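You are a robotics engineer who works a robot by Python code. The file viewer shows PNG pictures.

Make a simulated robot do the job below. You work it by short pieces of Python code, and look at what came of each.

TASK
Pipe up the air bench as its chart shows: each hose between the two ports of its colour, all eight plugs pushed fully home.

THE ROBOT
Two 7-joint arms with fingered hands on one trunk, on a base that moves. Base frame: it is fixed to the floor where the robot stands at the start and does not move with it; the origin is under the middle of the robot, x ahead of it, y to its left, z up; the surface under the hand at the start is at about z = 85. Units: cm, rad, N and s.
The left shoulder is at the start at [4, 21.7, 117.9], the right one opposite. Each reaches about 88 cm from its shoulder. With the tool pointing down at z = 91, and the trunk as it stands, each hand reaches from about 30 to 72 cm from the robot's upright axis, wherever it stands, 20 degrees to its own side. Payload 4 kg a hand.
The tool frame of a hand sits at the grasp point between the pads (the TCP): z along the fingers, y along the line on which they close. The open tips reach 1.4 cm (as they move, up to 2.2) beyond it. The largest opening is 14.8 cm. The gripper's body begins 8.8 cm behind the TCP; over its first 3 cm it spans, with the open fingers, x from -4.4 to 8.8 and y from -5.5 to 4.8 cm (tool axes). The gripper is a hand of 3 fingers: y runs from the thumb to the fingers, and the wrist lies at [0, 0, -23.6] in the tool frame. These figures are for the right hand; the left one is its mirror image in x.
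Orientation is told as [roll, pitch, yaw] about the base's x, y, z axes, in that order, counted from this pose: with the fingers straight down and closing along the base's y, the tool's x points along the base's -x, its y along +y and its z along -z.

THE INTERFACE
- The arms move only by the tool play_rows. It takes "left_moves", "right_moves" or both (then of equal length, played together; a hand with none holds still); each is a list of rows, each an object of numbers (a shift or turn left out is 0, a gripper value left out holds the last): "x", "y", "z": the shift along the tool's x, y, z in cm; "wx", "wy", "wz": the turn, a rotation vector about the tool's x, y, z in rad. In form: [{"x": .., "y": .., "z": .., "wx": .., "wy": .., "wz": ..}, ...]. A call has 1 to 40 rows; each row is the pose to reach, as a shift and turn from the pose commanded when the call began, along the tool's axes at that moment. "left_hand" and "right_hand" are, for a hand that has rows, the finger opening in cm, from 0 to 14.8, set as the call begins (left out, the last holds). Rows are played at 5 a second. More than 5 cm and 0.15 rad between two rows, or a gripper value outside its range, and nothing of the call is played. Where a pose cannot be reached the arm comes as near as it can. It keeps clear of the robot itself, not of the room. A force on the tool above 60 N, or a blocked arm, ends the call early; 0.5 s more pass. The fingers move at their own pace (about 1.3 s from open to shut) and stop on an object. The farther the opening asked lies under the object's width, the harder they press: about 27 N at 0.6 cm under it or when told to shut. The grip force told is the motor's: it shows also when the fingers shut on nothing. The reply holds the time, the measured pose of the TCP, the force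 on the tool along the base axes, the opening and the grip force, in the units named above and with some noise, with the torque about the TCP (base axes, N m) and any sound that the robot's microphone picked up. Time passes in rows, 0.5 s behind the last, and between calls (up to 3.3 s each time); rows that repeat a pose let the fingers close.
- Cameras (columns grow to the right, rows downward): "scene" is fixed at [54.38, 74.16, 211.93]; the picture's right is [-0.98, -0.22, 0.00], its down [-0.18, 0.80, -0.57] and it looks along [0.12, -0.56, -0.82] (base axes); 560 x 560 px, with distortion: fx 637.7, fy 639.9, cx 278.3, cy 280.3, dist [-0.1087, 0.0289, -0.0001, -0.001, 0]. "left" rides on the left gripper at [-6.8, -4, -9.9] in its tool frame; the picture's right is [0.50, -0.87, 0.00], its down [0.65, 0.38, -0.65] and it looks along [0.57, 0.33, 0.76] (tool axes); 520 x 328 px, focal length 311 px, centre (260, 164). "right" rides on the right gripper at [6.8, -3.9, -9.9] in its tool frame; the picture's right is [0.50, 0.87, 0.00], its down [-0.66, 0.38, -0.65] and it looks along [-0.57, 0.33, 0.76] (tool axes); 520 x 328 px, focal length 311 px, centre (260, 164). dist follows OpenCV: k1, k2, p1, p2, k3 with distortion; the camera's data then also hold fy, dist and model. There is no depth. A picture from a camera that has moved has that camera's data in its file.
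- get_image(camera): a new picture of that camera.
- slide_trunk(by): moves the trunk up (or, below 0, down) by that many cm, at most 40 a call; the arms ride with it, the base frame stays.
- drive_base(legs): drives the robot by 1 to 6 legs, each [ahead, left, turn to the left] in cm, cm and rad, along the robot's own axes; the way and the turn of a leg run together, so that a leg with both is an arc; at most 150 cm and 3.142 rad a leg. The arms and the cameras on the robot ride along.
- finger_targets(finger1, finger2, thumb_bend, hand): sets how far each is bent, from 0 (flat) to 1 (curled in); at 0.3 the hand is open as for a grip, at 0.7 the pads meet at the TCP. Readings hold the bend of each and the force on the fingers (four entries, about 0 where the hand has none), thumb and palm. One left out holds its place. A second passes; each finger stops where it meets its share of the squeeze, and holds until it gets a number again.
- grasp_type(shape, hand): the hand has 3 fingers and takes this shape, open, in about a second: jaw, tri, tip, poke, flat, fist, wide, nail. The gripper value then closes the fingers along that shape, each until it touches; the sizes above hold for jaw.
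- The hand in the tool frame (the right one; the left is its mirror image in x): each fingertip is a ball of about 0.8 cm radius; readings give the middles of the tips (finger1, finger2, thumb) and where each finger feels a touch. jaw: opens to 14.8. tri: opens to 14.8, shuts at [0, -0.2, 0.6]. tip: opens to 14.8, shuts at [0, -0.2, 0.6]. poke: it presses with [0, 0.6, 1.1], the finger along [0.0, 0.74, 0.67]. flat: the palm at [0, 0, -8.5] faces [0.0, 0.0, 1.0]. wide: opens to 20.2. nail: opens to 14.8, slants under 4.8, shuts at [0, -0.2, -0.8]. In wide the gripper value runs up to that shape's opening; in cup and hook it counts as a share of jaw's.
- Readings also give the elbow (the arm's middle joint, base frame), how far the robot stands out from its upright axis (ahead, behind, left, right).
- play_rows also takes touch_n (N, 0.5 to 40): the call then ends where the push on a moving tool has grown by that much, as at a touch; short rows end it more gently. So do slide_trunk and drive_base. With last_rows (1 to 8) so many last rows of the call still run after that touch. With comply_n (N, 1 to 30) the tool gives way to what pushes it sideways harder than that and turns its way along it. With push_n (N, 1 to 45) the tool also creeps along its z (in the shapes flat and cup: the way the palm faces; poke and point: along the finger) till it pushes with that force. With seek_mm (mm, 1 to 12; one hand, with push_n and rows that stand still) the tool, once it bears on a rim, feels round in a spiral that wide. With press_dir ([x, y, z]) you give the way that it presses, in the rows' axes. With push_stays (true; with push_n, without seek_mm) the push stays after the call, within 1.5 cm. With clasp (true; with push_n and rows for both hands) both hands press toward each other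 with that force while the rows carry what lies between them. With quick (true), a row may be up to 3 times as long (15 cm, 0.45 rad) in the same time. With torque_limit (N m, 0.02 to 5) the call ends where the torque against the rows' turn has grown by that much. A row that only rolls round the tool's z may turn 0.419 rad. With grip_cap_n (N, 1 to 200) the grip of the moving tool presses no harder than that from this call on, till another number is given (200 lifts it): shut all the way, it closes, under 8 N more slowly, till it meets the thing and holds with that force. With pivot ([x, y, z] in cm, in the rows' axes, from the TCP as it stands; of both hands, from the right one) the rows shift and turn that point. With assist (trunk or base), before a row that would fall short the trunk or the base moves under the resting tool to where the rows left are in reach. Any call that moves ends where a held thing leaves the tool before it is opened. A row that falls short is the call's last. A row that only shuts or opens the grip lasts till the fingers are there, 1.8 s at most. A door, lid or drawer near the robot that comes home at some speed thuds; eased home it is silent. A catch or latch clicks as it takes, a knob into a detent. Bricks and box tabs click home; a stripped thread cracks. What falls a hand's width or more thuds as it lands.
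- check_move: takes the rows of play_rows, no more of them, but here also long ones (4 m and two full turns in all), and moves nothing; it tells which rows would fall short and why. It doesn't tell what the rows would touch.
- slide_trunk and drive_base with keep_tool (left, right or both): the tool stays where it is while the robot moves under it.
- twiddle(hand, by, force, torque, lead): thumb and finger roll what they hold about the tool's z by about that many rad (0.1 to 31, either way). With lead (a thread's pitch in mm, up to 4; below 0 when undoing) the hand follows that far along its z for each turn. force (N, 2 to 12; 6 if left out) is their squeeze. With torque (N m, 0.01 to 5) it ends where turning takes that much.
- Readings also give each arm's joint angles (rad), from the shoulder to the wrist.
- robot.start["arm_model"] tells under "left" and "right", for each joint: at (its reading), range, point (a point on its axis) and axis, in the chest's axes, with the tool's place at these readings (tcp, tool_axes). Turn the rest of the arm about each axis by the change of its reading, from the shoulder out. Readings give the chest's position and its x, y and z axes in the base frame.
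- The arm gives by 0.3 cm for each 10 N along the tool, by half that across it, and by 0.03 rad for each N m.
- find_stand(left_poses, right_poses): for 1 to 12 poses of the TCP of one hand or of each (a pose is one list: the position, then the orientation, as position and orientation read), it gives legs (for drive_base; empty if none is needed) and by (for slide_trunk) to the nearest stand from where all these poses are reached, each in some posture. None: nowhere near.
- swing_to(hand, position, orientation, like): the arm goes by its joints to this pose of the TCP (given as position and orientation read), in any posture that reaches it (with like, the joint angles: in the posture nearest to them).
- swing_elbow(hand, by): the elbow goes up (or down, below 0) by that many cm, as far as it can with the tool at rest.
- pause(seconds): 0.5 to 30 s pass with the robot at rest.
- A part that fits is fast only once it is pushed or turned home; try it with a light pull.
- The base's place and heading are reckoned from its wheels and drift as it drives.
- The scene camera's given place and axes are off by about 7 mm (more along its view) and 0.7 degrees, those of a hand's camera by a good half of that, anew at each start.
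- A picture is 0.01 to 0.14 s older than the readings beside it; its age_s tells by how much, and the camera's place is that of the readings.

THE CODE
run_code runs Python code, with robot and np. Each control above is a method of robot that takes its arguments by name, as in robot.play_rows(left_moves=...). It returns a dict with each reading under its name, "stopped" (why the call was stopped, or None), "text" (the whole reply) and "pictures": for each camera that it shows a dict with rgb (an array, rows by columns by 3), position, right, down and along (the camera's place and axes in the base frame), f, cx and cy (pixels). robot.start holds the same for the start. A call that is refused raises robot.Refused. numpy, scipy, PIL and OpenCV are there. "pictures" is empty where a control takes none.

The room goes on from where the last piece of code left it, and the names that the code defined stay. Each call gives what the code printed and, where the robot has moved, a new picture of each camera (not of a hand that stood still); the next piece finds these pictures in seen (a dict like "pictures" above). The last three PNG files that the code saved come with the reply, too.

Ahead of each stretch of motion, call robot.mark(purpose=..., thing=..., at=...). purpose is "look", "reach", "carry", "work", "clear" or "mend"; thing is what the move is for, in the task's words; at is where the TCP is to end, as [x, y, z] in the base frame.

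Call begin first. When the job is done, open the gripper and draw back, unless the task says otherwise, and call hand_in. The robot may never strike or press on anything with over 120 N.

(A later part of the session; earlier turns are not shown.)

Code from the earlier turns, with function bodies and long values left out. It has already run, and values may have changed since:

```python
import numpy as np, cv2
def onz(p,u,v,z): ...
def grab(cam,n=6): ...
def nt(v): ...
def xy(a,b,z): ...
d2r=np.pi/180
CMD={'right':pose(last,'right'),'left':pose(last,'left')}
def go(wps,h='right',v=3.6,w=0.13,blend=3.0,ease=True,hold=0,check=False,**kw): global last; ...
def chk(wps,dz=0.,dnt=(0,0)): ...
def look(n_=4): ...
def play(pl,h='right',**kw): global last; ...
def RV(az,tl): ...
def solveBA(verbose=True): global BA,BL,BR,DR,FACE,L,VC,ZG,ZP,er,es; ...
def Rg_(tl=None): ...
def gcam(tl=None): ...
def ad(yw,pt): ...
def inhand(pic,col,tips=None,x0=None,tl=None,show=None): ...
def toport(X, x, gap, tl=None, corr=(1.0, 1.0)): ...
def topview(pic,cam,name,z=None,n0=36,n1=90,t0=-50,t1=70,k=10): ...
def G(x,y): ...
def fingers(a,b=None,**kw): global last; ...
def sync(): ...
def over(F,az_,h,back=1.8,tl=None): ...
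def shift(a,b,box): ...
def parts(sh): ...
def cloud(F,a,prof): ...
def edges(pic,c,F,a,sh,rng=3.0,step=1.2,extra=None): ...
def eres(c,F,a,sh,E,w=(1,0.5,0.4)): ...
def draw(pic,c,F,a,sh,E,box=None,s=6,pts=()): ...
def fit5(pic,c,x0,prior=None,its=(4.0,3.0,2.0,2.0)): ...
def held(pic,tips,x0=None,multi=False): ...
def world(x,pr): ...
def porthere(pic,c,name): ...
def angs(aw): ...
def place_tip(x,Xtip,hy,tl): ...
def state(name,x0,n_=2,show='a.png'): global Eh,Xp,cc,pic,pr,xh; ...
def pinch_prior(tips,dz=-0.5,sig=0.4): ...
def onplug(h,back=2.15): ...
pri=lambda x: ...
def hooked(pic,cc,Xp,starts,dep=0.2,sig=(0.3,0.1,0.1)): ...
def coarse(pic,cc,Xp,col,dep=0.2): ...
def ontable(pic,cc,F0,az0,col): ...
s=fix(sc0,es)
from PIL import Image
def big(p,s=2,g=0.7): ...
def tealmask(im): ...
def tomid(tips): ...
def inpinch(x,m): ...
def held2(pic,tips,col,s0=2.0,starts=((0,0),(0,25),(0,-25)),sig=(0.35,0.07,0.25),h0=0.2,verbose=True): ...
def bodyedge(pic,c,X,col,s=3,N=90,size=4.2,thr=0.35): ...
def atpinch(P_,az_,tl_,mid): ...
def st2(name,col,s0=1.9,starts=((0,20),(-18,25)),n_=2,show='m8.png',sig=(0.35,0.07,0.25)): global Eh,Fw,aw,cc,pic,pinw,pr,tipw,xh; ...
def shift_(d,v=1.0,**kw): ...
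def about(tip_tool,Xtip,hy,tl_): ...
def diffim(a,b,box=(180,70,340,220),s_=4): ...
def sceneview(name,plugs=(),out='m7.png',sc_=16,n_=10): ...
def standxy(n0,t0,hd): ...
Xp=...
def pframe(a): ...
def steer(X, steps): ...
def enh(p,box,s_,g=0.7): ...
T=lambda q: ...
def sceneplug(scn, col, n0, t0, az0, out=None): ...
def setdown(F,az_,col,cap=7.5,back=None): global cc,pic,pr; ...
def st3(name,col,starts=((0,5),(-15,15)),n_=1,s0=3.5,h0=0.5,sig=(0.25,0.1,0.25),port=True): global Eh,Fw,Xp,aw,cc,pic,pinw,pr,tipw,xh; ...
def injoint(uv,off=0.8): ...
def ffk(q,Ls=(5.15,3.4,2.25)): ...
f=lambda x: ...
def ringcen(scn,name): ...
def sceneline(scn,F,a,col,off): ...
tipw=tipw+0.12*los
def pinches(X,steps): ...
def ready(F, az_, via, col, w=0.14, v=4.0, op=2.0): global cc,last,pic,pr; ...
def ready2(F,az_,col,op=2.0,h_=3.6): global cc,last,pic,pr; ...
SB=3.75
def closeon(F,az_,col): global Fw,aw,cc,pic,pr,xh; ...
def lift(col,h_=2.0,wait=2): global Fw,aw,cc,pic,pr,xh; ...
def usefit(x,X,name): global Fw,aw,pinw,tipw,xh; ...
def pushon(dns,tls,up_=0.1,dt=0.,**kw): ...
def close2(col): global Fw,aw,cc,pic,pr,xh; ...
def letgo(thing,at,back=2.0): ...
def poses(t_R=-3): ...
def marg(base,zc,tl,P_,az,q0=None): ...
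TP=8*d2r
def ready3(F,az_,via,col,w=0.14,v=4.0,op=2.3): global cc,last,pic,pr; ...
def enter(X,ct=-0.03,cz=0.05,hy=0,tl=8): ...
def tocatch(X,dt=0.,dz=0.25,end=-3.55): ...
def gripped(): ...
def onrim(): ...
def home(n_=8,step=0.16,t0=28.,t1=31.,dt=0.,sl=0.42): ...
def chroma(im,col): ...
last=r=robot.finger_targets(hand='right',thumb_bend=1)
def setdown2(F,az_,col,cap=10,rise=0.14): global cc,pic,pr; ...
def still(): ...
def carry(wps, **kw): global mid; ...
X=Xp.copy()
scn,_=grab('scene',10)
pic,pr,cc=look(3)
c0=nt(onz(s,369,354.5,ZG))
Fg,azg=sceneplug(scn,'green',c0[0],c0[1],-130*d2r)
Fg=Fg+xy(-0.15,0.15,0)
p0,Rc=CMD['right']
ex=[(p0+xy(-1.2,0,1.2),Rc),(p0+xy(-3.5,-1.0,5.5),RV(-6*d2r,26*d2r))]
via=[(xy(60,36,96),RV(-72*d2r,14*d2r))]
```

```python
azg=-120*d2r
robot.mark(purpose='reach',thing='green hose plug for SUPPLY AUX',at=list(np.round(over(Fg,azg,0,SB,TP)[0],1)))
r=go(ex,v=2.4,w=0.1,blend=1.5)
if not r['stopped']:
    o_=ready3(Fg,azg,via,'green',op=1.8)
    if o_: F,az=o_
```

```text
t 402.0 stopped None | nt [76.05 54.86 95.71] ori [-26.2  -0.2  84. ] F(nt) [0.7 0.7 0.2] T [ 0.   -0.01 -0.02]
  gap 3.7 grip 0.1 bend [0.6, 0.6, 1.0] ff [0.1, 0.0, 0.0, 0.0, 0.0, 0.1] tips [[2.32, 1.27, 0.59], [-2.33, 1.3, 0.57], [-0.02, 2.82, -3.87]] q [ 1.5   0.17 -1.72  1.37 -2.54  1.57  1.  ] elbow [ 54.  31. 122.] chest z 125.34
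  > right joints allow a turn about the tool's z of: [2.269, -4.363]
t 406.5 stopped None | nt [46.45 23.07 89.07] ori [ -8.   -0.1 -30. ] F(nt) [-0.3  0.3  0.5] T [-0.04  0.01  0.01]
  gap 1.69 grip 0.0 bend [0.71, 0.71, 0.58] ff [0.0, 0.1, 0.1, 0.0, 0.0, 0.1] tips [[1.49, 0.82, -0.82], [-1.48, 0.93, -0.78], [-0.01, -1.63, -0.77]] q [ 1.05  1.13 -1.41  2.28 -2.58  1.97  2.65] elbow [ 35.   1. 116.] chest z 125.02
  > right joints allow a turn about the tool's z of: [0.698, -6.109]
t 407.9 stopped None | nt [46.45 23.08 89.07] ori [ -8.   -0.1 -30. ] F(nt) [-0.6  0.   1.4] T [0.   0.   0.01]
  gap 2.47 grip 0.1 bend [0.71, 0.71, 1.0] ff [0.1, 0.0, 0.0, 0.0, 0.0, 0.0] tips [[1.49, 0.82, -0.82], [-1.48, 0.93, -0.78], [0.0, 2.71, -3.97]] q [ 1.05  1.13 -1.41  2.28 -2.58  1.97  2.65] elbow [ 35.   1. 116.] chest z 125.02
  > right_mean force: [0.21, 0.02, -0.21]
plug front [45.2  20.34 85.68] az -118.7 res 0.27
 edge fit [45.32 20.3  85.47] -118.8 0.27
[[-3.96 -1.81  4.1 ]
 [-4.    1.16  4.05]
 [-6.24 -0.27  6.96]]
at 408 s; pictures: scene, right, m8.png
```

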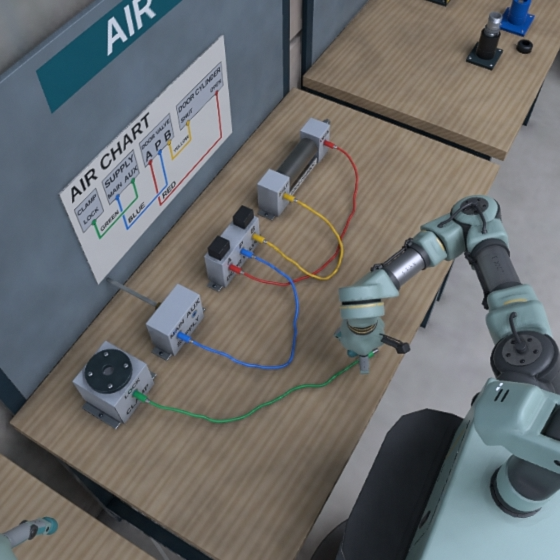

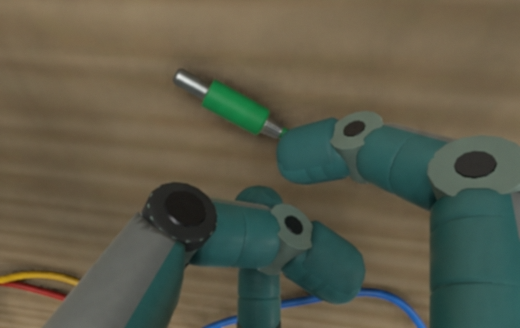

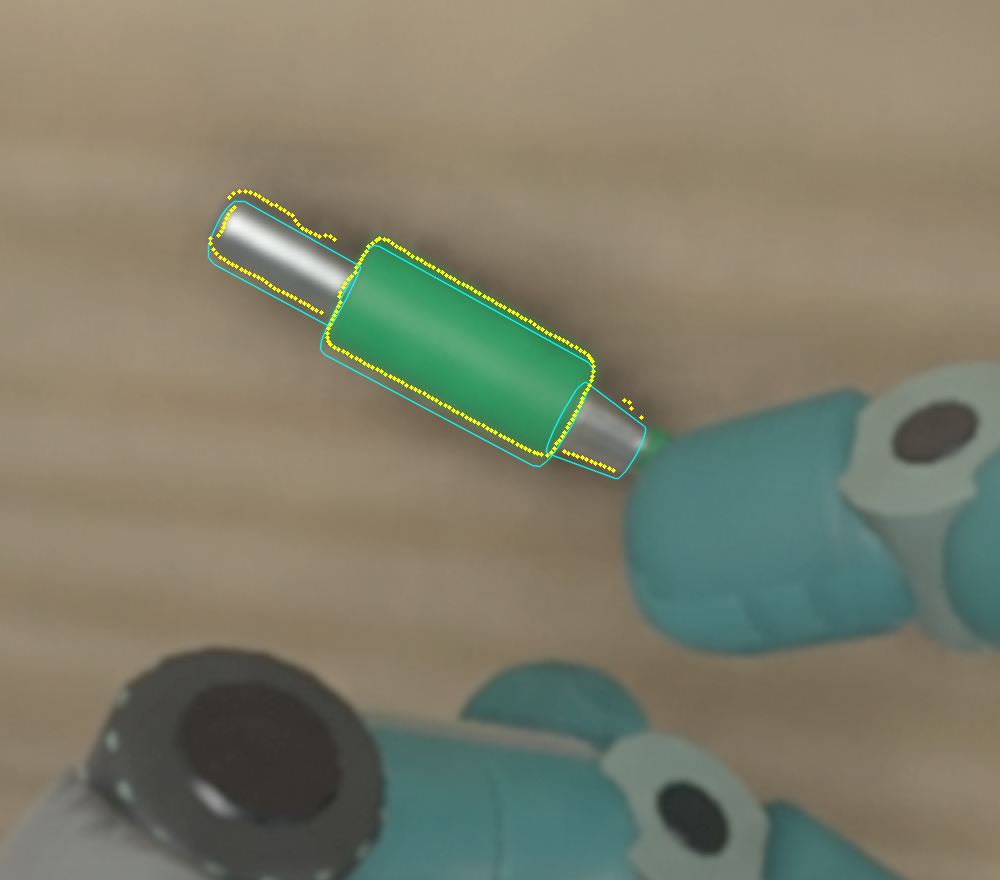

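```python
F=xy(45.25,20.33,ZG)
F,az,rl=setdown2(F,az,'green',rise=0.14)
ok=abs(rl[0,1]+rl[1,1])<0.4 and -4.1<rl[:2,0].mean()<-3.55 and rl[:2,2].mean()<0.4 and max(last['right_finger forces'][:2])<1.3
print(ok)
if ok:
    close2('green'); print(gripped(),onrim())
```

```text
t 411.4 stopped stopped in row 10 (right hand): the held thing left the tool; the commanded pose is now the measured one | nt [46.51 22.79 85.13] ori [ -8.   -0.1 -28.9] F(nt) [-1.   0.5  0.7] T [ 0.02  0.03 -0.01]
  gap 2.59 grip 0.2 bend [0.71, 0.71, 1.0] ff [0.0, 0.1, 0.0, 0.0, 0.0, 0.1] tips [[1.5, 0.76, -0.8], [-1.47, 0.78, -0.83], [-0.1, 2.74, -4.12]] q [ 0.96  1.11 -1.43  2.22 -2.62  1.88  2.65] elbow [ 34.   2. 114.] chest z 125.02
  > right joints allow a turn about the tool's z of: [0.524, -6.109]
  > a touch in row 8; it went on from row 10
  > stopped in row 10 (right hand): the held thing left the tool; the commanded pose is now the measured one
plug front [45.22 20.45 85.68] az -119.3 res 0.45
 edge fit [45.3  20.42 85.6 ] -119.3 0.21
[[-3.54 -1.59  0.16]
 [-3.58  1.38  0.19]
 [-5.96 -0.    3.18]]
True
t 412.7 stopped None | nt [46.51 22.8  85.11] ori [ -8.   -0.1 -28.9] F(nt) [-0.1  0.9  0.7] T [-0.03 -0.01  0.04]
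  gap 2.51 grip 1.9 bend [0.75, 0.75, 1.0] ff [2.8, 2.6, 0.0, 0.1, 0.0, 0.0] tips [[0.83, 0.32, -1.25], [-0.86, 0.31, -1.18], [0.02, 2.57, -4.27]] q [ 0.96  1.11 -1.43  2.22 -2.62  1.88  2.65] elbow [ 34.   2. 114.] chest z 125.02
  > right_mean force: [0.04, 0.11, 0.28]
  > right_touch: [[0.59, -0.33, -0.67], [-0.56, -0.29, -0.75], -]
 costs [(np.float64(3.5), [1.0, 24.0]), (np.float64(4.3), [-1.0, 26.0])] 
 body: tip [3.81 0.03 2.73] [ 0.8 24.3] [3.5  0.04 0.25] 
 edge: tip [3.84 0.14 2.62] [-0.1 25.5] pinch s,l,h [ 3.48 -0.13  0.48] cost 13.3 sec 0.6
[45.2  20.1  86.03] [-119.     3.4]
True [[0.59, -0.33, -0.67], [-0.56, -0.29, -0.75], None]
at 413 s; pictures: scene, right, m8.png
```

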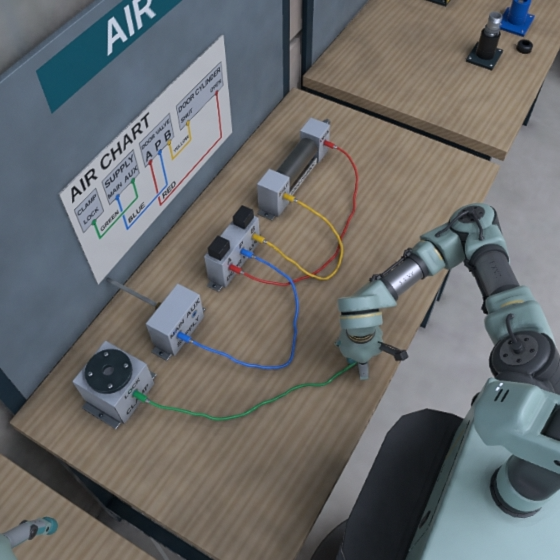

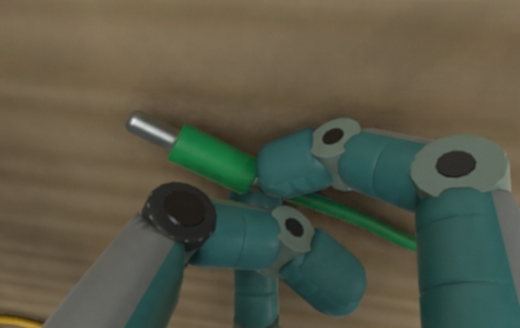

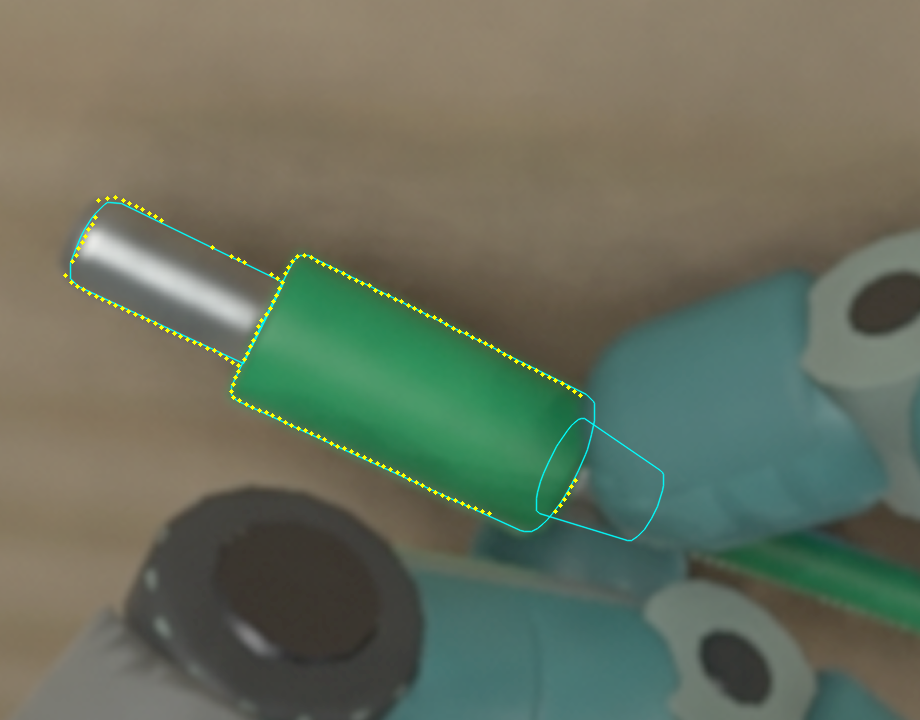

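```python
sync(); mid=np.mean(np.array(last['right_fingertips'])[:2],0); CMD['right']=(pr[0],CMD['right'][1]); P0=nt(pr[0]+pr[1]@mid); print(P0)
robot.mark(purpose='carry',thing='green hose plug to SUPPLY AUX',at=list(np.round(atpinch((76.8,33.9,90.3),0,8,mid)[0],1)))
wps=[(tuple(P0+[0.3,0,2.0]),-118,8),((50,22.8,90.6),-102,8),((57.5,24.5,92.0),-70,8),((67,28.8,92.0),-33,8),((73.3,32.5,91.0),-9,8),((76.6,33.85,90.3),0,8)]
print(chk([atpinch(a,b,c_,mid) for a,b,c_ in wps]))
r=carry(wps,v=2.3,w=0.12,blend=1.3)
st3('AUX','green',starts=((0,27),(-10,33)),h0=0.4,s0=3.55,n_=4)
```

```text
[46.783 23.219 86.297]
every row is in reach
t 417.5 stopped None | nt [77.05 33.87 89.08] ori [-8.  -0.2 89.9] F(nt) [-0.  -0.5 -0.4] T [-0.01  0.06 -0.01]
  gap 2.35 grip 1.8 bend [0.75, 0.75, 1.0] ff [2.0, 1.9, 0.0, 0.1, 0.0, 0.0] tips [[0.88, 0.38, -1.28], [-0.9, 0.26, -1.31], [0.03, 2.56, -4.21]] q [ 1.38  0.52 -1.62  1.17 -2.2   1.5   0.3 ] elbow [ 51.  18. 119.] chest z 124.97
  > right_touch: [[0.54, -0.3, -0.81], [-0.56, -0.3, -0.76], -]
  > right joints allow a turn about the tool's z of: [2.967, -3.316]
 costs [(np.float64(23.0), [1.0, 26.0]), (np.float64(23.8), [1.0, 26.0])] 
 body: tip [3.62 0.01 3.05] [ 1.  26.3] [3.47 0.08 0.14] 
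 edge: tip [ 3.59 -0.03  3.15] [-0.7 29.8] pinch s,l,h [ 3.48 -0.01  0.34] cost 16.1 sec 0.98
AUX seen [82.98 33.93 90.41] map [83.31 33.74 90.39] ring 0.86
tip-hole (n,t,z) [-1.39 -0.09  0.26] plug yaw,pitch [-0.7  7.8] pinch-hole [-6.4  -0.04 -0.08]
at 417 s; pictures: scene, right, m8.png, m7.png
```

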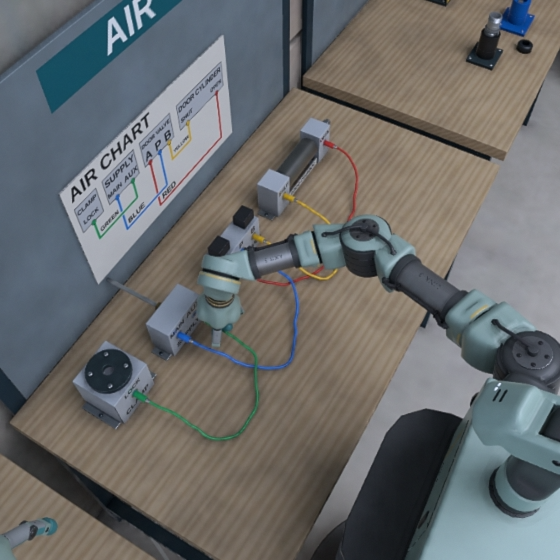

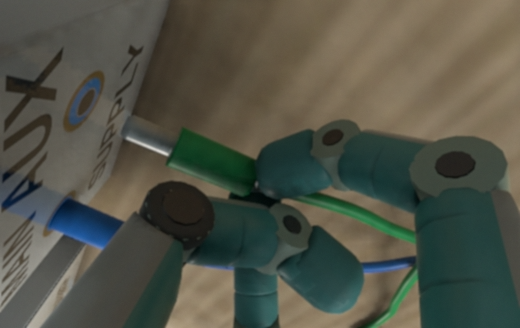

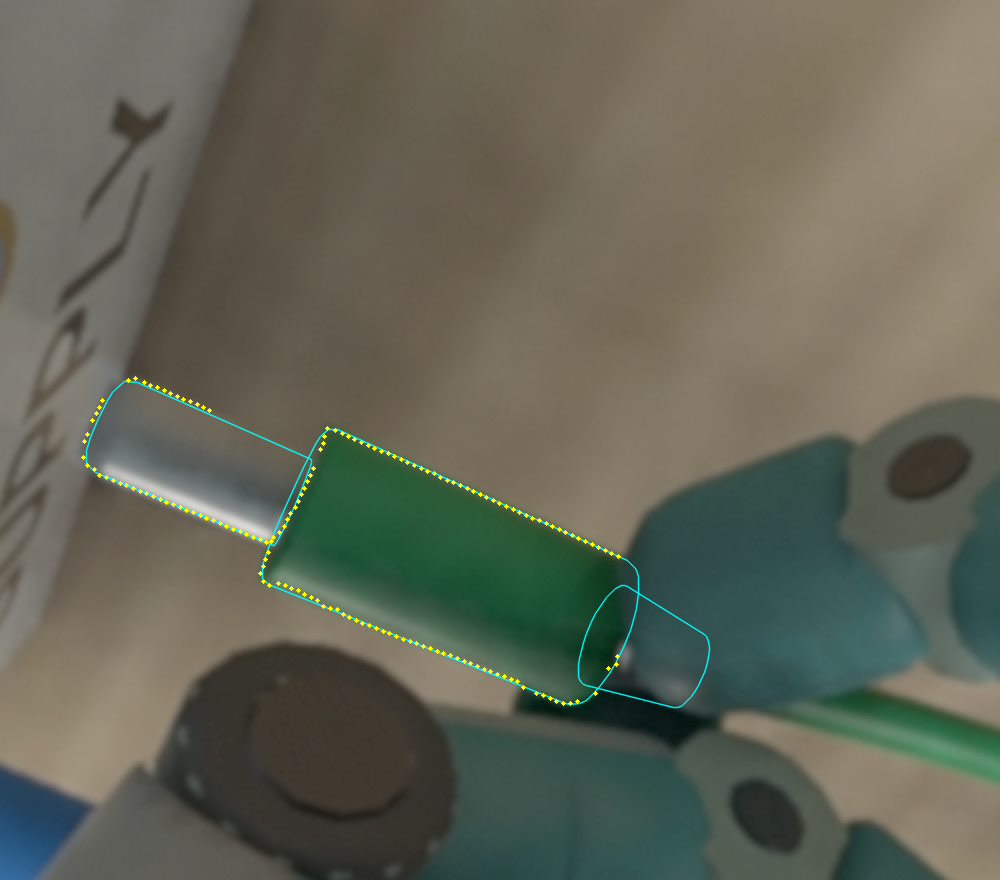

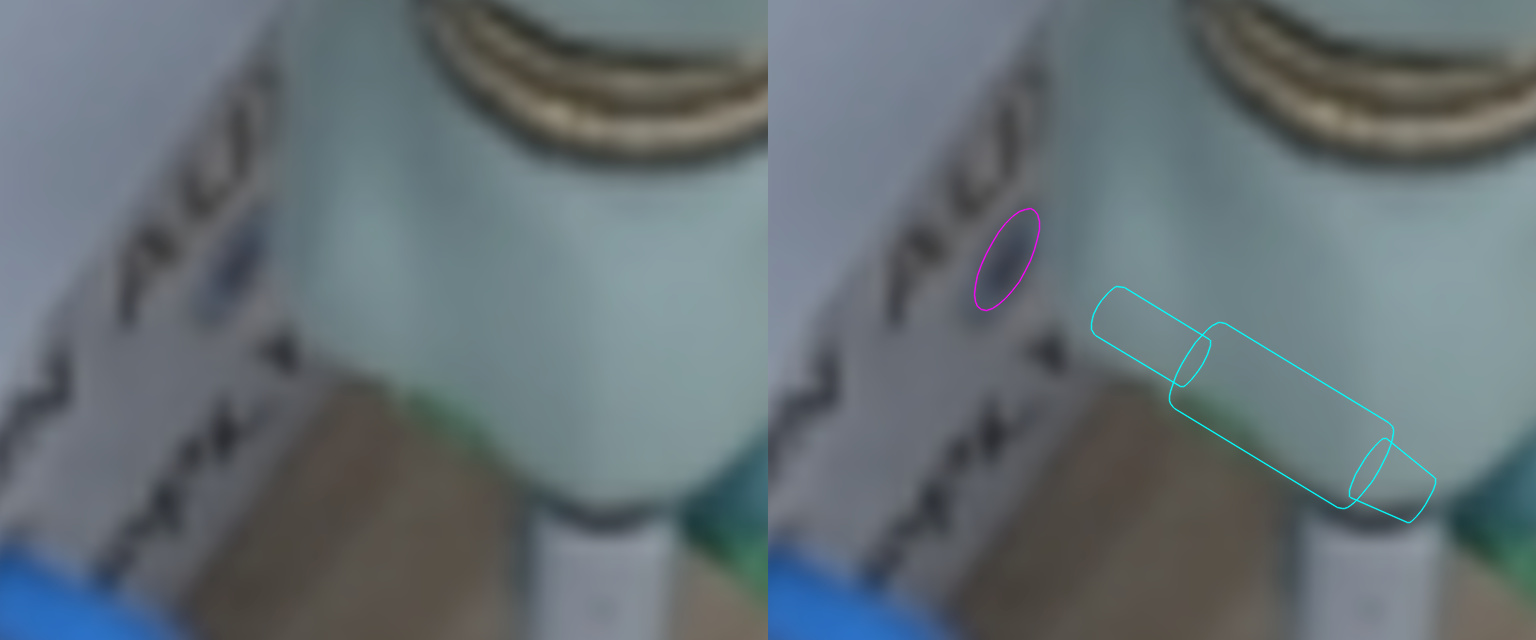

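```python
X=Xp.copy()
robot.mark(purpose='work',thing='green hose plug into SUPPLY AUX',at=list(np.round(atpinch((80.2,33.9,90.7),0,30,mid)[0],1)))
r=enter(X,ct=-0.03,cz=0.04)
st3('AUX','green',starts=((0,28),),h0=0.3,s0=3.5,n_=3,port=False); print(nt(pinw-X).round(2),nt(tipw-X).round(2))
```

```text
t 419.5 stopped None | nt [78.73 33.97 88.96] ori [-8.5  0.1 89.9] F(nt) [-2.2  0.7 -0.7] T [ 0.02 -0.    0.01]
  gap 2.29 grip 3.3 bend [0.75, 0.75, 1.0] ff [2.6, 3.7, 0.0, 0.1, 0.0, 0.0] tips [[0.81, 0.45, -1.14], [-0.96, 0.45, -1.18], [-0.09, 2.73, -4.11]] q [ 1.38  0.47 -1.62  1.06 -2.18  1.48  0.25] elbow [ 51.  20. 118.] chest z 124.97
  > right_touch: [[0.67, -0.29, -0.74], [-0.58, -0.37, -0.7], -]
  > right joints allow a turn about the tool's z of: [2.967, -3.316]
 costs [(np.float64(20.8), [1.0, 26.0])] 
 body: tip [ 3.56 -0.04  3.06] [ 1.1 26. ] [ 3.54  0.2  -0.07] 
 edge: tip [3.69 0.25 2.77] [ 2.7 25.7] pinch s,l,h [3.54 0.05 0.24] cost 21.0 sec 0.63
tip-hole (n,t,z) [-0.13  0.47 -0.2 ] plug yaw,pitch [2.4 4.2] pinch-hole [-5.2   0.31 -0.34]
[-4.87  0.11 -0.36] [ 0.2   0.28 -0.23]
at 420 s; pictures: scene, right, m8.png, m7.png
```

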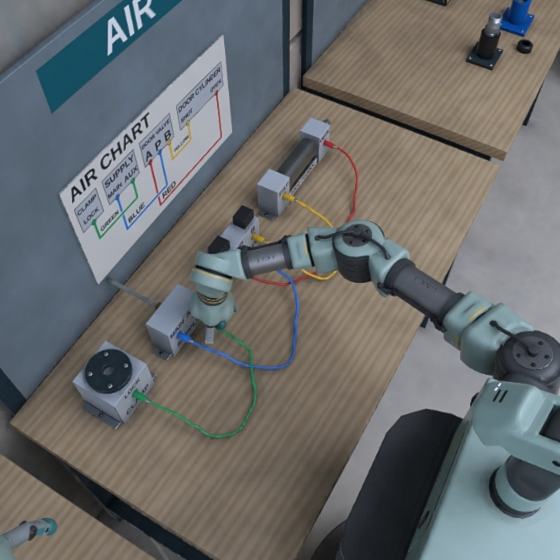

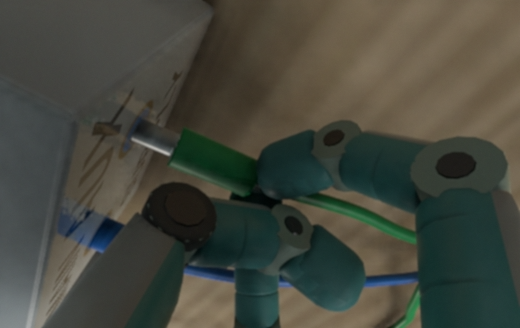

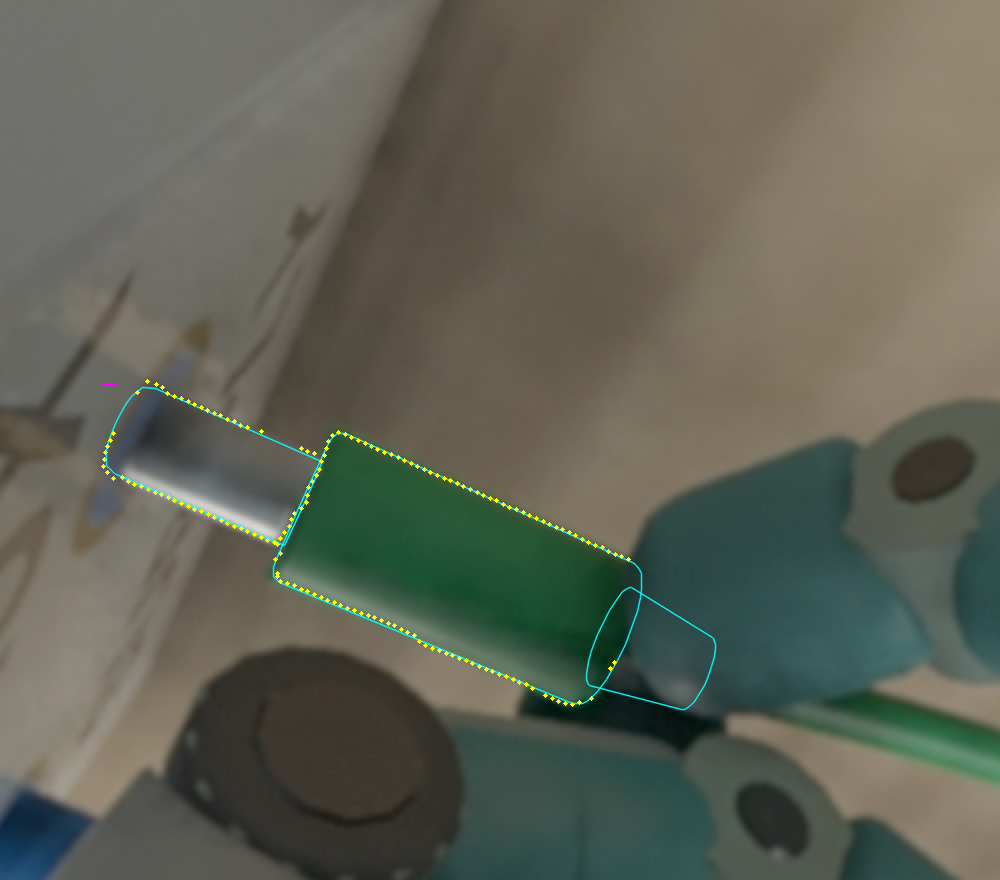

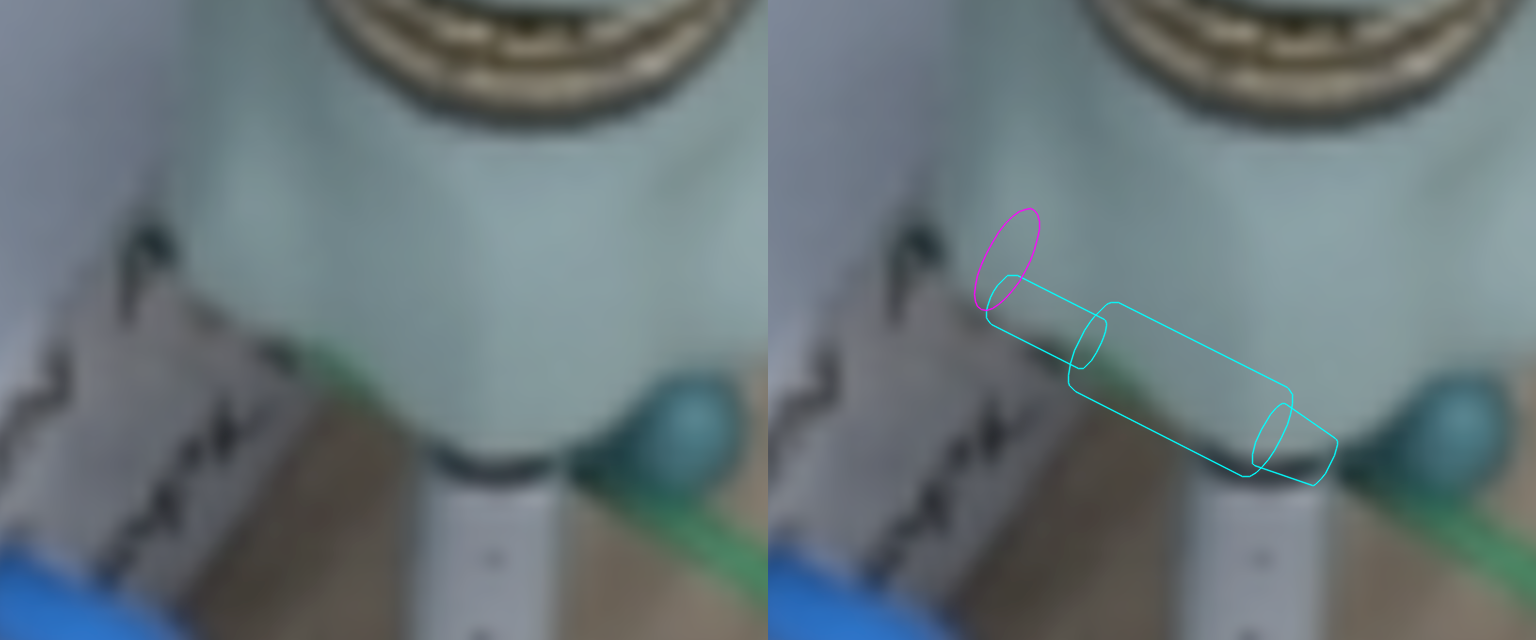

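```python
r=tocatch(X,0.07,0.24,end=-3.5)
st3('AUX','green',starts=((0,3),),h0=0.1,s0=3.6,n_=3,port=False); print(nt(pinw-X).round(2),nt(tipw-X).round(2))
```

```text
t 422.1 stopped None | nt [80.13 33.93 89.83] ori [-27.8   0.1  89.9] F(nt) [-9.9  0.2 -0.1] T [ 0.02 -0.03  0.02]
  gap 2.05 grip 6.6 bend [0.74, 0.74, 1.0] ff [7.2, 6.6, 0.0, 0.1, 0.0, 0.0] tips [[0.87, 0.76, -1.22], [-0.95, 0.68, -1.1], [0.04, 2.8, -3.8]] q [ 1.31  0.61 -1.59  1.4  -2.52  1.27  0.66] elbow [ 49.  15. 117.] chest z 124.99
  > right_touch: [[0.61, 0.18, -0.54], [-0.57, 0.34, -0.56], -]
  > right joints allow a turn about the tool's z of: [2.618, -4.189]
 costs [(np.float64(6.6), [1.0, 1.0])] 
 body: tip [3.87 0.11 0.71] [1.1 1.4] [3.54 0.02 0.05] 
 edge: tip [3.87 0.07 0.84] [0.  4.4] pinch s,l,h [ 3.55 -0.03  0.2 ] cost 11.2 sec 0.68
tip-hole (n,t,z) [0.71 0.31 0.09] plug yaw,pitch [-0.1  2.2] pinch-hole [-4.37  0.29  0.09]
[-4.04  0.09  0.06] [1.04 0.12 0.06]
at 422 s; pictures: scene, right, m8.png, m7.png
```

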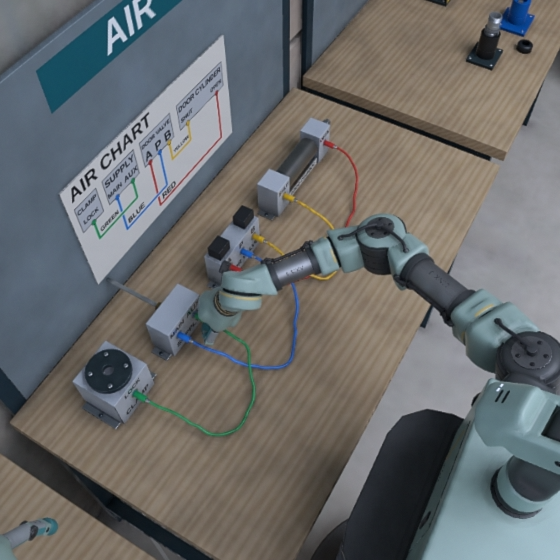

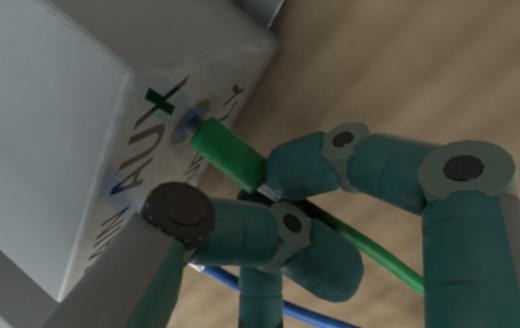

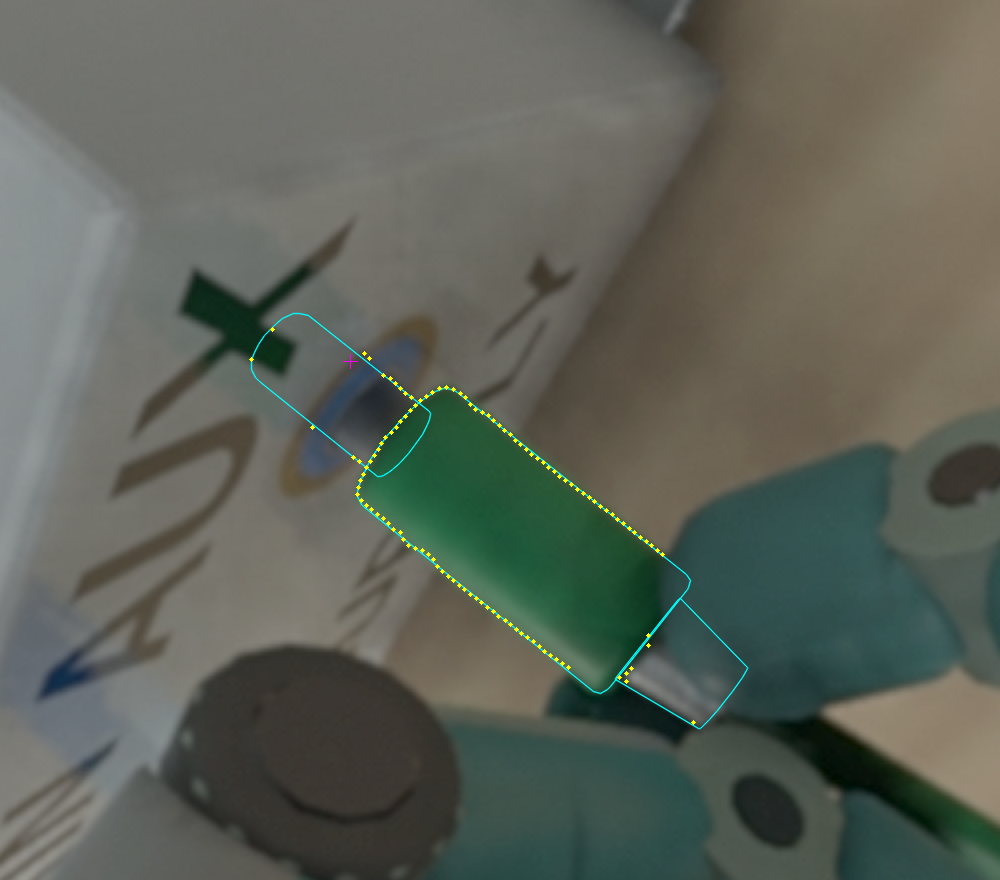

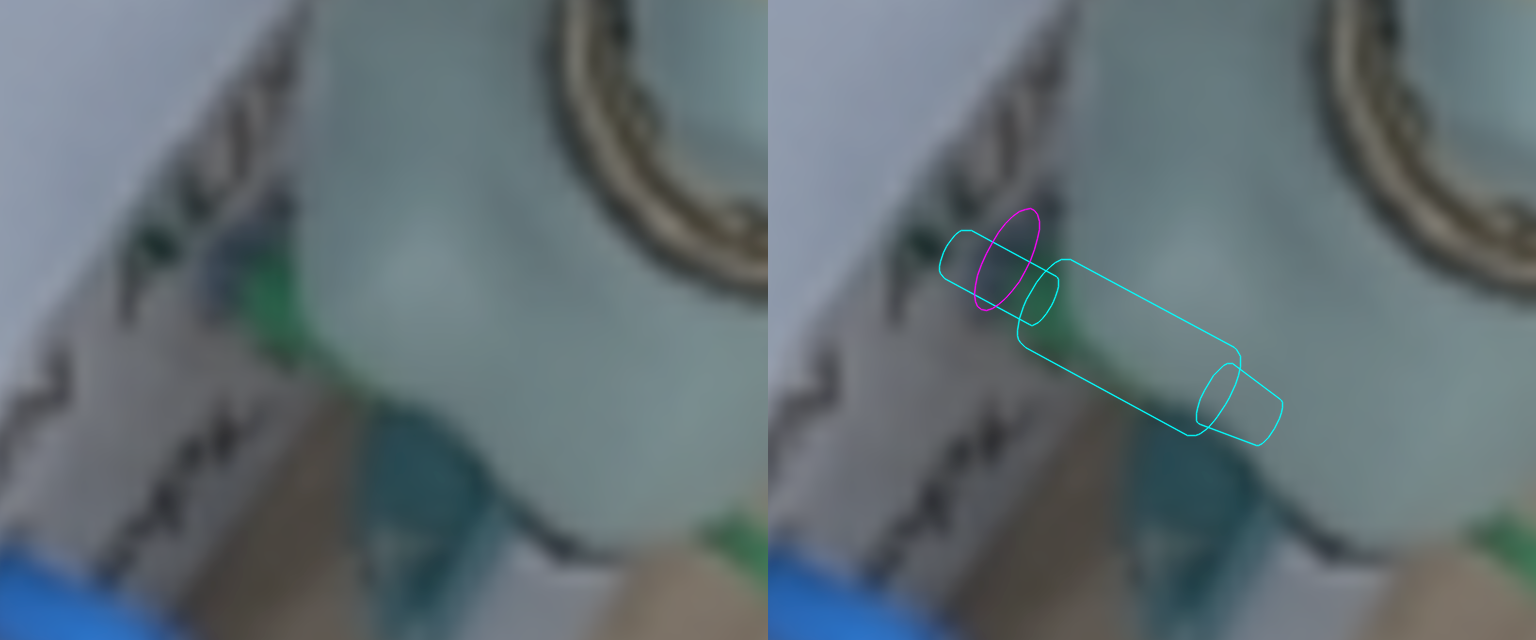

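```python
r=home(n_=8,step=0.17,dt=-0.04,sl=0.4)
st3('AUX','green',starts=((0,0),),h0=0.1,s0=3.5,n_=3,port=False); print(nt(pinw-X).round(2),nt(tipw-X).round(2))
```

```text
t 423.0 stopped None | nt [79.93 33.98 89.96] ori [-28.    0.1  89.9] F(nt) [-14.5  -0.3   4.3] T [ 0.03 -0.    0.  ]
  gap 2.54 grip 8.4 bend [0.73, 0.73, 1.0] ff [9.2, 7.2, 0.0, 0.0, 0.0, 0.0] tips [[0.92, 0.73, -0.73], [-0.98, 0.55, -0.75], [-0.01, 2.83, -4.01]] q [ 1.31  0.61 -1.59  1.4  -2.52  1.27  0.66] elbow [ 49.  15. 117.] chest z 125.1
  > right_mean force: [-11.57, 3.08, 2.62]
  > right_touch: [[0.59, 0.2, -0.25], [-0.66, 0.12, -0.18], -]
t 425.0 stopped None | nt [80.87 33.9  90.74] ori [-30.1  -0.1  89.7] F(nt) [-24.    0.5   1.8] T [ 0.01  0.12 -0.04]
  gap 2.41 grip 12.9 bend [0.72, 0.72, 1.0] ff [13.2, 12.2, 0.0, 0.0, 0.0, 0.1] tips [[0.93, 1.19, -0.76], [-0.88, 1.06, -0.51], [-0.01, 2.83, -4.01]] q [ 1.31  0.6  -1.58  1.39 -2.54  1.25  0.67] elbow [ 49.  15. 117.] chest z 125.01
  > right_touch: [[0.6, 0.82, -0.22], [-0.46, 0.81, -0.07], -]
  > right joints allow a turn about the tool's z of: [2.618, -4.189]
  > heard: snap
 costs [(np.float64(5.3), [4.0, -5.0])] 
 body: tip [ 3.61  0.31 -0.59] [ 3.8 -5.2] [ 3.42 -0.01  0.13] 
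 edge: tip [ 3.56  0.2  -0.4 ] [ 2.5 -2.7] pinch s,l,h [ 3.35 -0.01  0.16] cost 5.8 sec 0.77
tip-hole (n,t,z) [ 1.18  0.35 -0.08] plug yaw,pitch [ 2.3 -2.7] pinch-hole [-3.68  0.15  0.3 ]
[-3.35 -0.05  0.28] [ 1.51  0.15 -0.1 ]
at 425 s; pictures: scene, right, m8.png, m7.png
```

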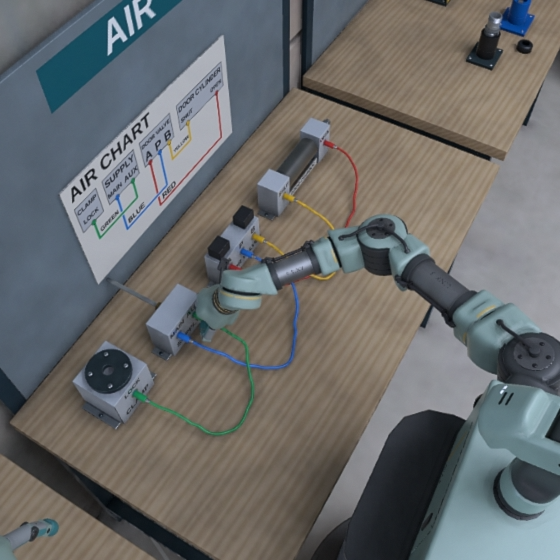

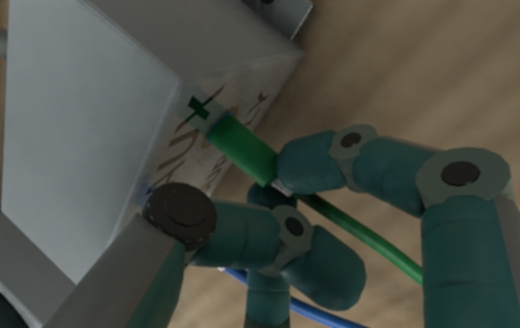

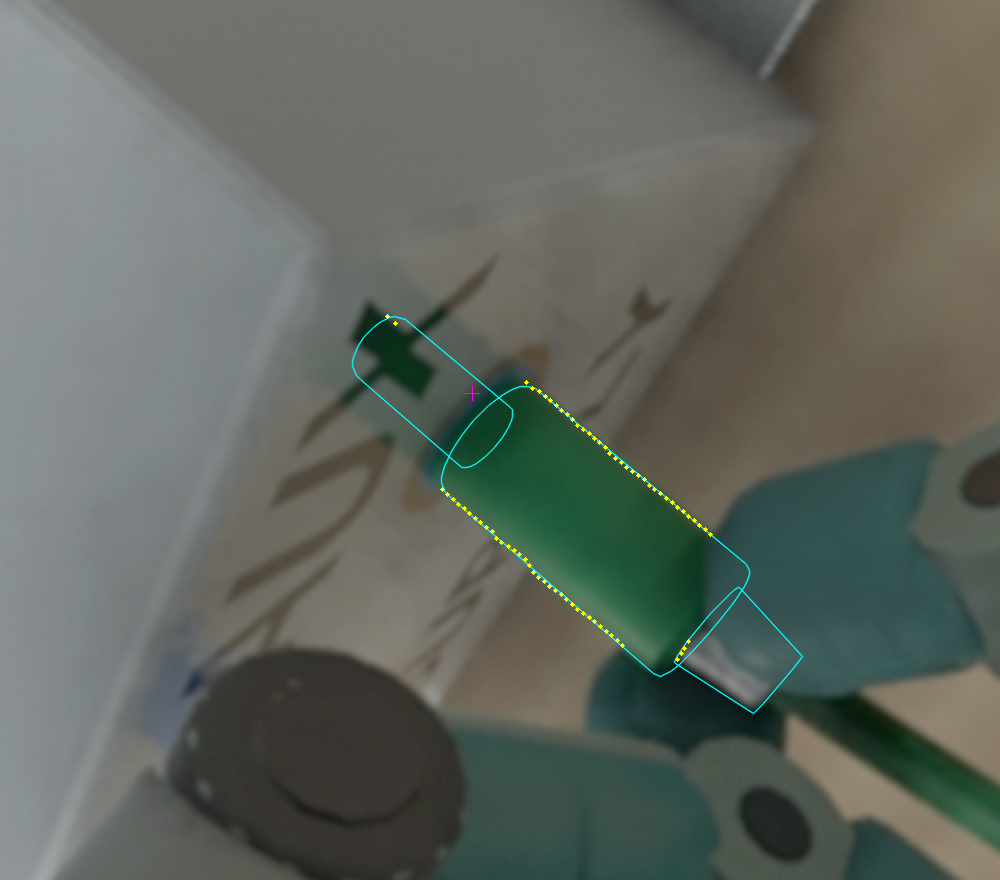

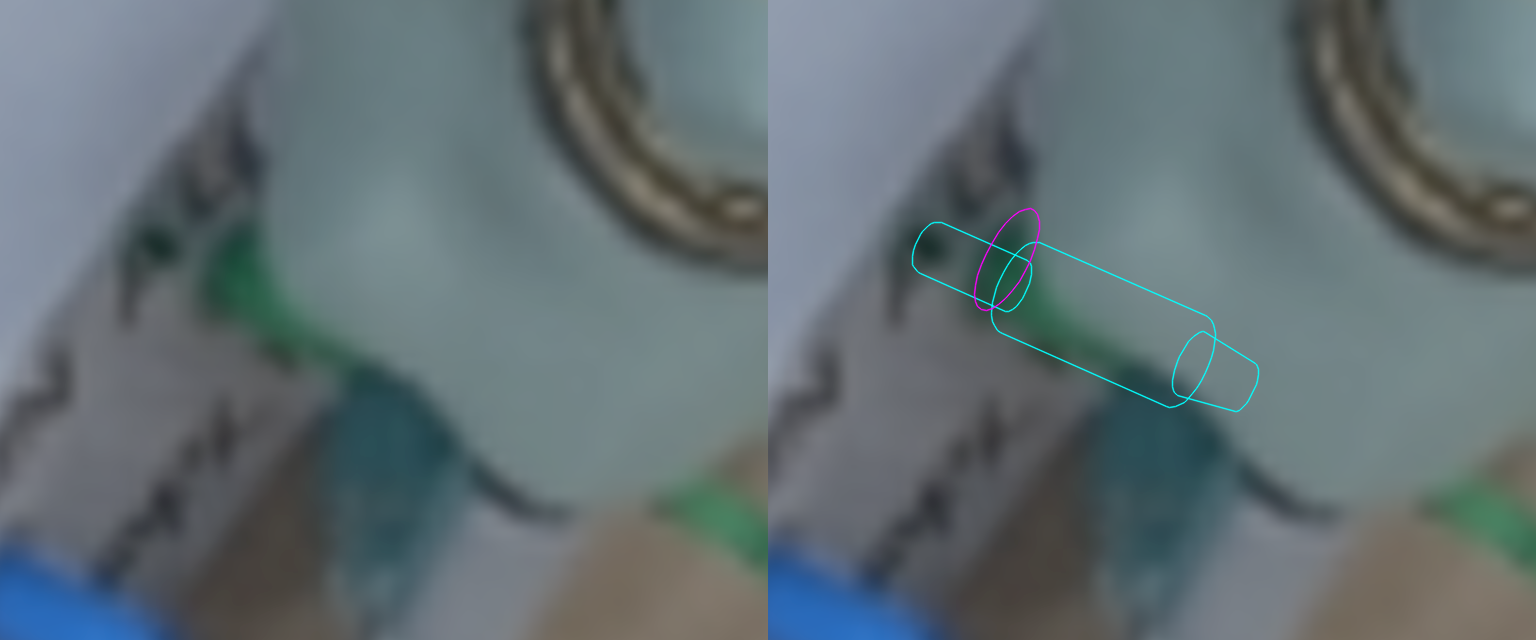

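```python
letgo('green hose plug in SUPPLY AUX',xy(56,32,108),back=2.2)
pic,pr,cc=look(3); Image.fromarray(pic['rgb']).resize((1040,656),Image.LANCZOS).save('m6.png')
p0,Rc=CMD['right']
ex=[(p0+xy(-1.2,0,1.2),Rc),(p0+xy(-4.5,0,7.0),RV(0,25*d2r))]
fin=[(xy(66,32.5,104.5),RV(0,16*d2r)),(xy(56,32,108),RV(0,10*d2r))]
print(chk(ex+fin))
r=go(ex,v=2.6,w=0.1,blend=1.5)
if not r['stopped']: r=go(fin,v=3.2,w=0.1,right_hand=14.8,grip_cap_n=200)
scn,_=grab('scene',12); topview(scn,s,'m7.png',z=ZP,n0=50,n1=92,t0=-38,t1=66,k=14)
Image.fromarray(scn['rgb']).resize((1120,1120),Image.LANCZOS).save('m8.png')
```

```text
t 426.6 stopped None | nt [79.83 33.77 90.47] ori [-31.1   0.1  89.8] F(nt) [2.1 2.3 0.1] T [-0.01  0.01  0.01]
  gap 2.68 grip 2.7 bend [0.74, 0.73, 1.0] ff [1.3, 3.8, 0.0, 0.0, 0.1, 0.0] tips [[0.83, 0.16, -0.65], [-0.88, 0.16, -0.53], [-0.01, 2.81, -3.93]] q [ 1.33  0.64 -1.62  1.49 -2.6   1.25  0.75] elbow [ 49.  14. 117.] chest z 124.8
  > right_touch: [[0.6, -0.43, 0.09], [-0.6, -0.25, 0.29], -]
  > right joints allow a turn about the tool's z of: [2.618, -4.363]
t 427.7 stopped None | nt [79.64 33.81 90.38] ori [-30.9   0.2  89.8] F(nt) [-0.4  0.5 -0.1] T [-0.06  0.02 -0.04]
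  gap 3.6 grip 0.0 bend [0.61, 0.6, 1.0] ff [0.1, 0.0, 0.1, 0.1, 0.0, 0.1] tips [[2.22, 1.28, 0.5], [-2.37, 1.27, 0.48], [-0.01, 2.81, -3.93]] q [ 1.32  0.64 -1.62  1.49 -2.6   1.26  0.75] elbow [ 48.  14. 117.] chest z 124.8
  > right_mean force: [0.89, 0.48, -0.02]
every row is in reach
t 429.4 stopped None | nt [75.2  33.76 97.42] ori [-25.1  -0.3  90. ] F(nt) [-0.8  0.5 -0.6] T [ 0.   -0.01 -0.02]
  gap 3.7 grip 0.1 bend [0.6, 0.6, 1.0] ff [0.1, 0.0, 0.0, 0.1, 0.1, 0.1] tips [[2.24, 1.33, 0.6], [-2.37, 1.27, 0.48], [-0.01, 2.81, -3.93]] q [ 1.48  0.72 -1.62  1.69 -2.48  1.48  0.68] elbow [ 47.  11. 122.] chest z 124.77
  > right joints allow a turn about the tool's z of: [2.618, -4.189]
t 431.6 stopped None | nt [ 56.04  31.79 108.05] ori [-10.1  -0.3  90.1] F(nt) [ 0.4 -0.2 -0.3] T [-0.03 -0.02  0.05]
  gap 14.79 grip 0.0 bend [0.29, 0.3, 0.3] ff [0.1, 0.0, 0.0, 0.1, 0.0, 0.0] tips [[7.14, 4.06, 0.62], [-7.05, 4.08, 0.59], [0.04, -8.2, 0.67]] q [ 1.76  0.95 -1.57  2.23 -2.19  1.92  0.71] elbow [ 42.   5. 129.] chest z 124.72
  > right joints allow a turn about the tool's z of: [2.793, -3.84]
at 432 s; pictures: scene, right, m6.png, m7.png, m8.png
```

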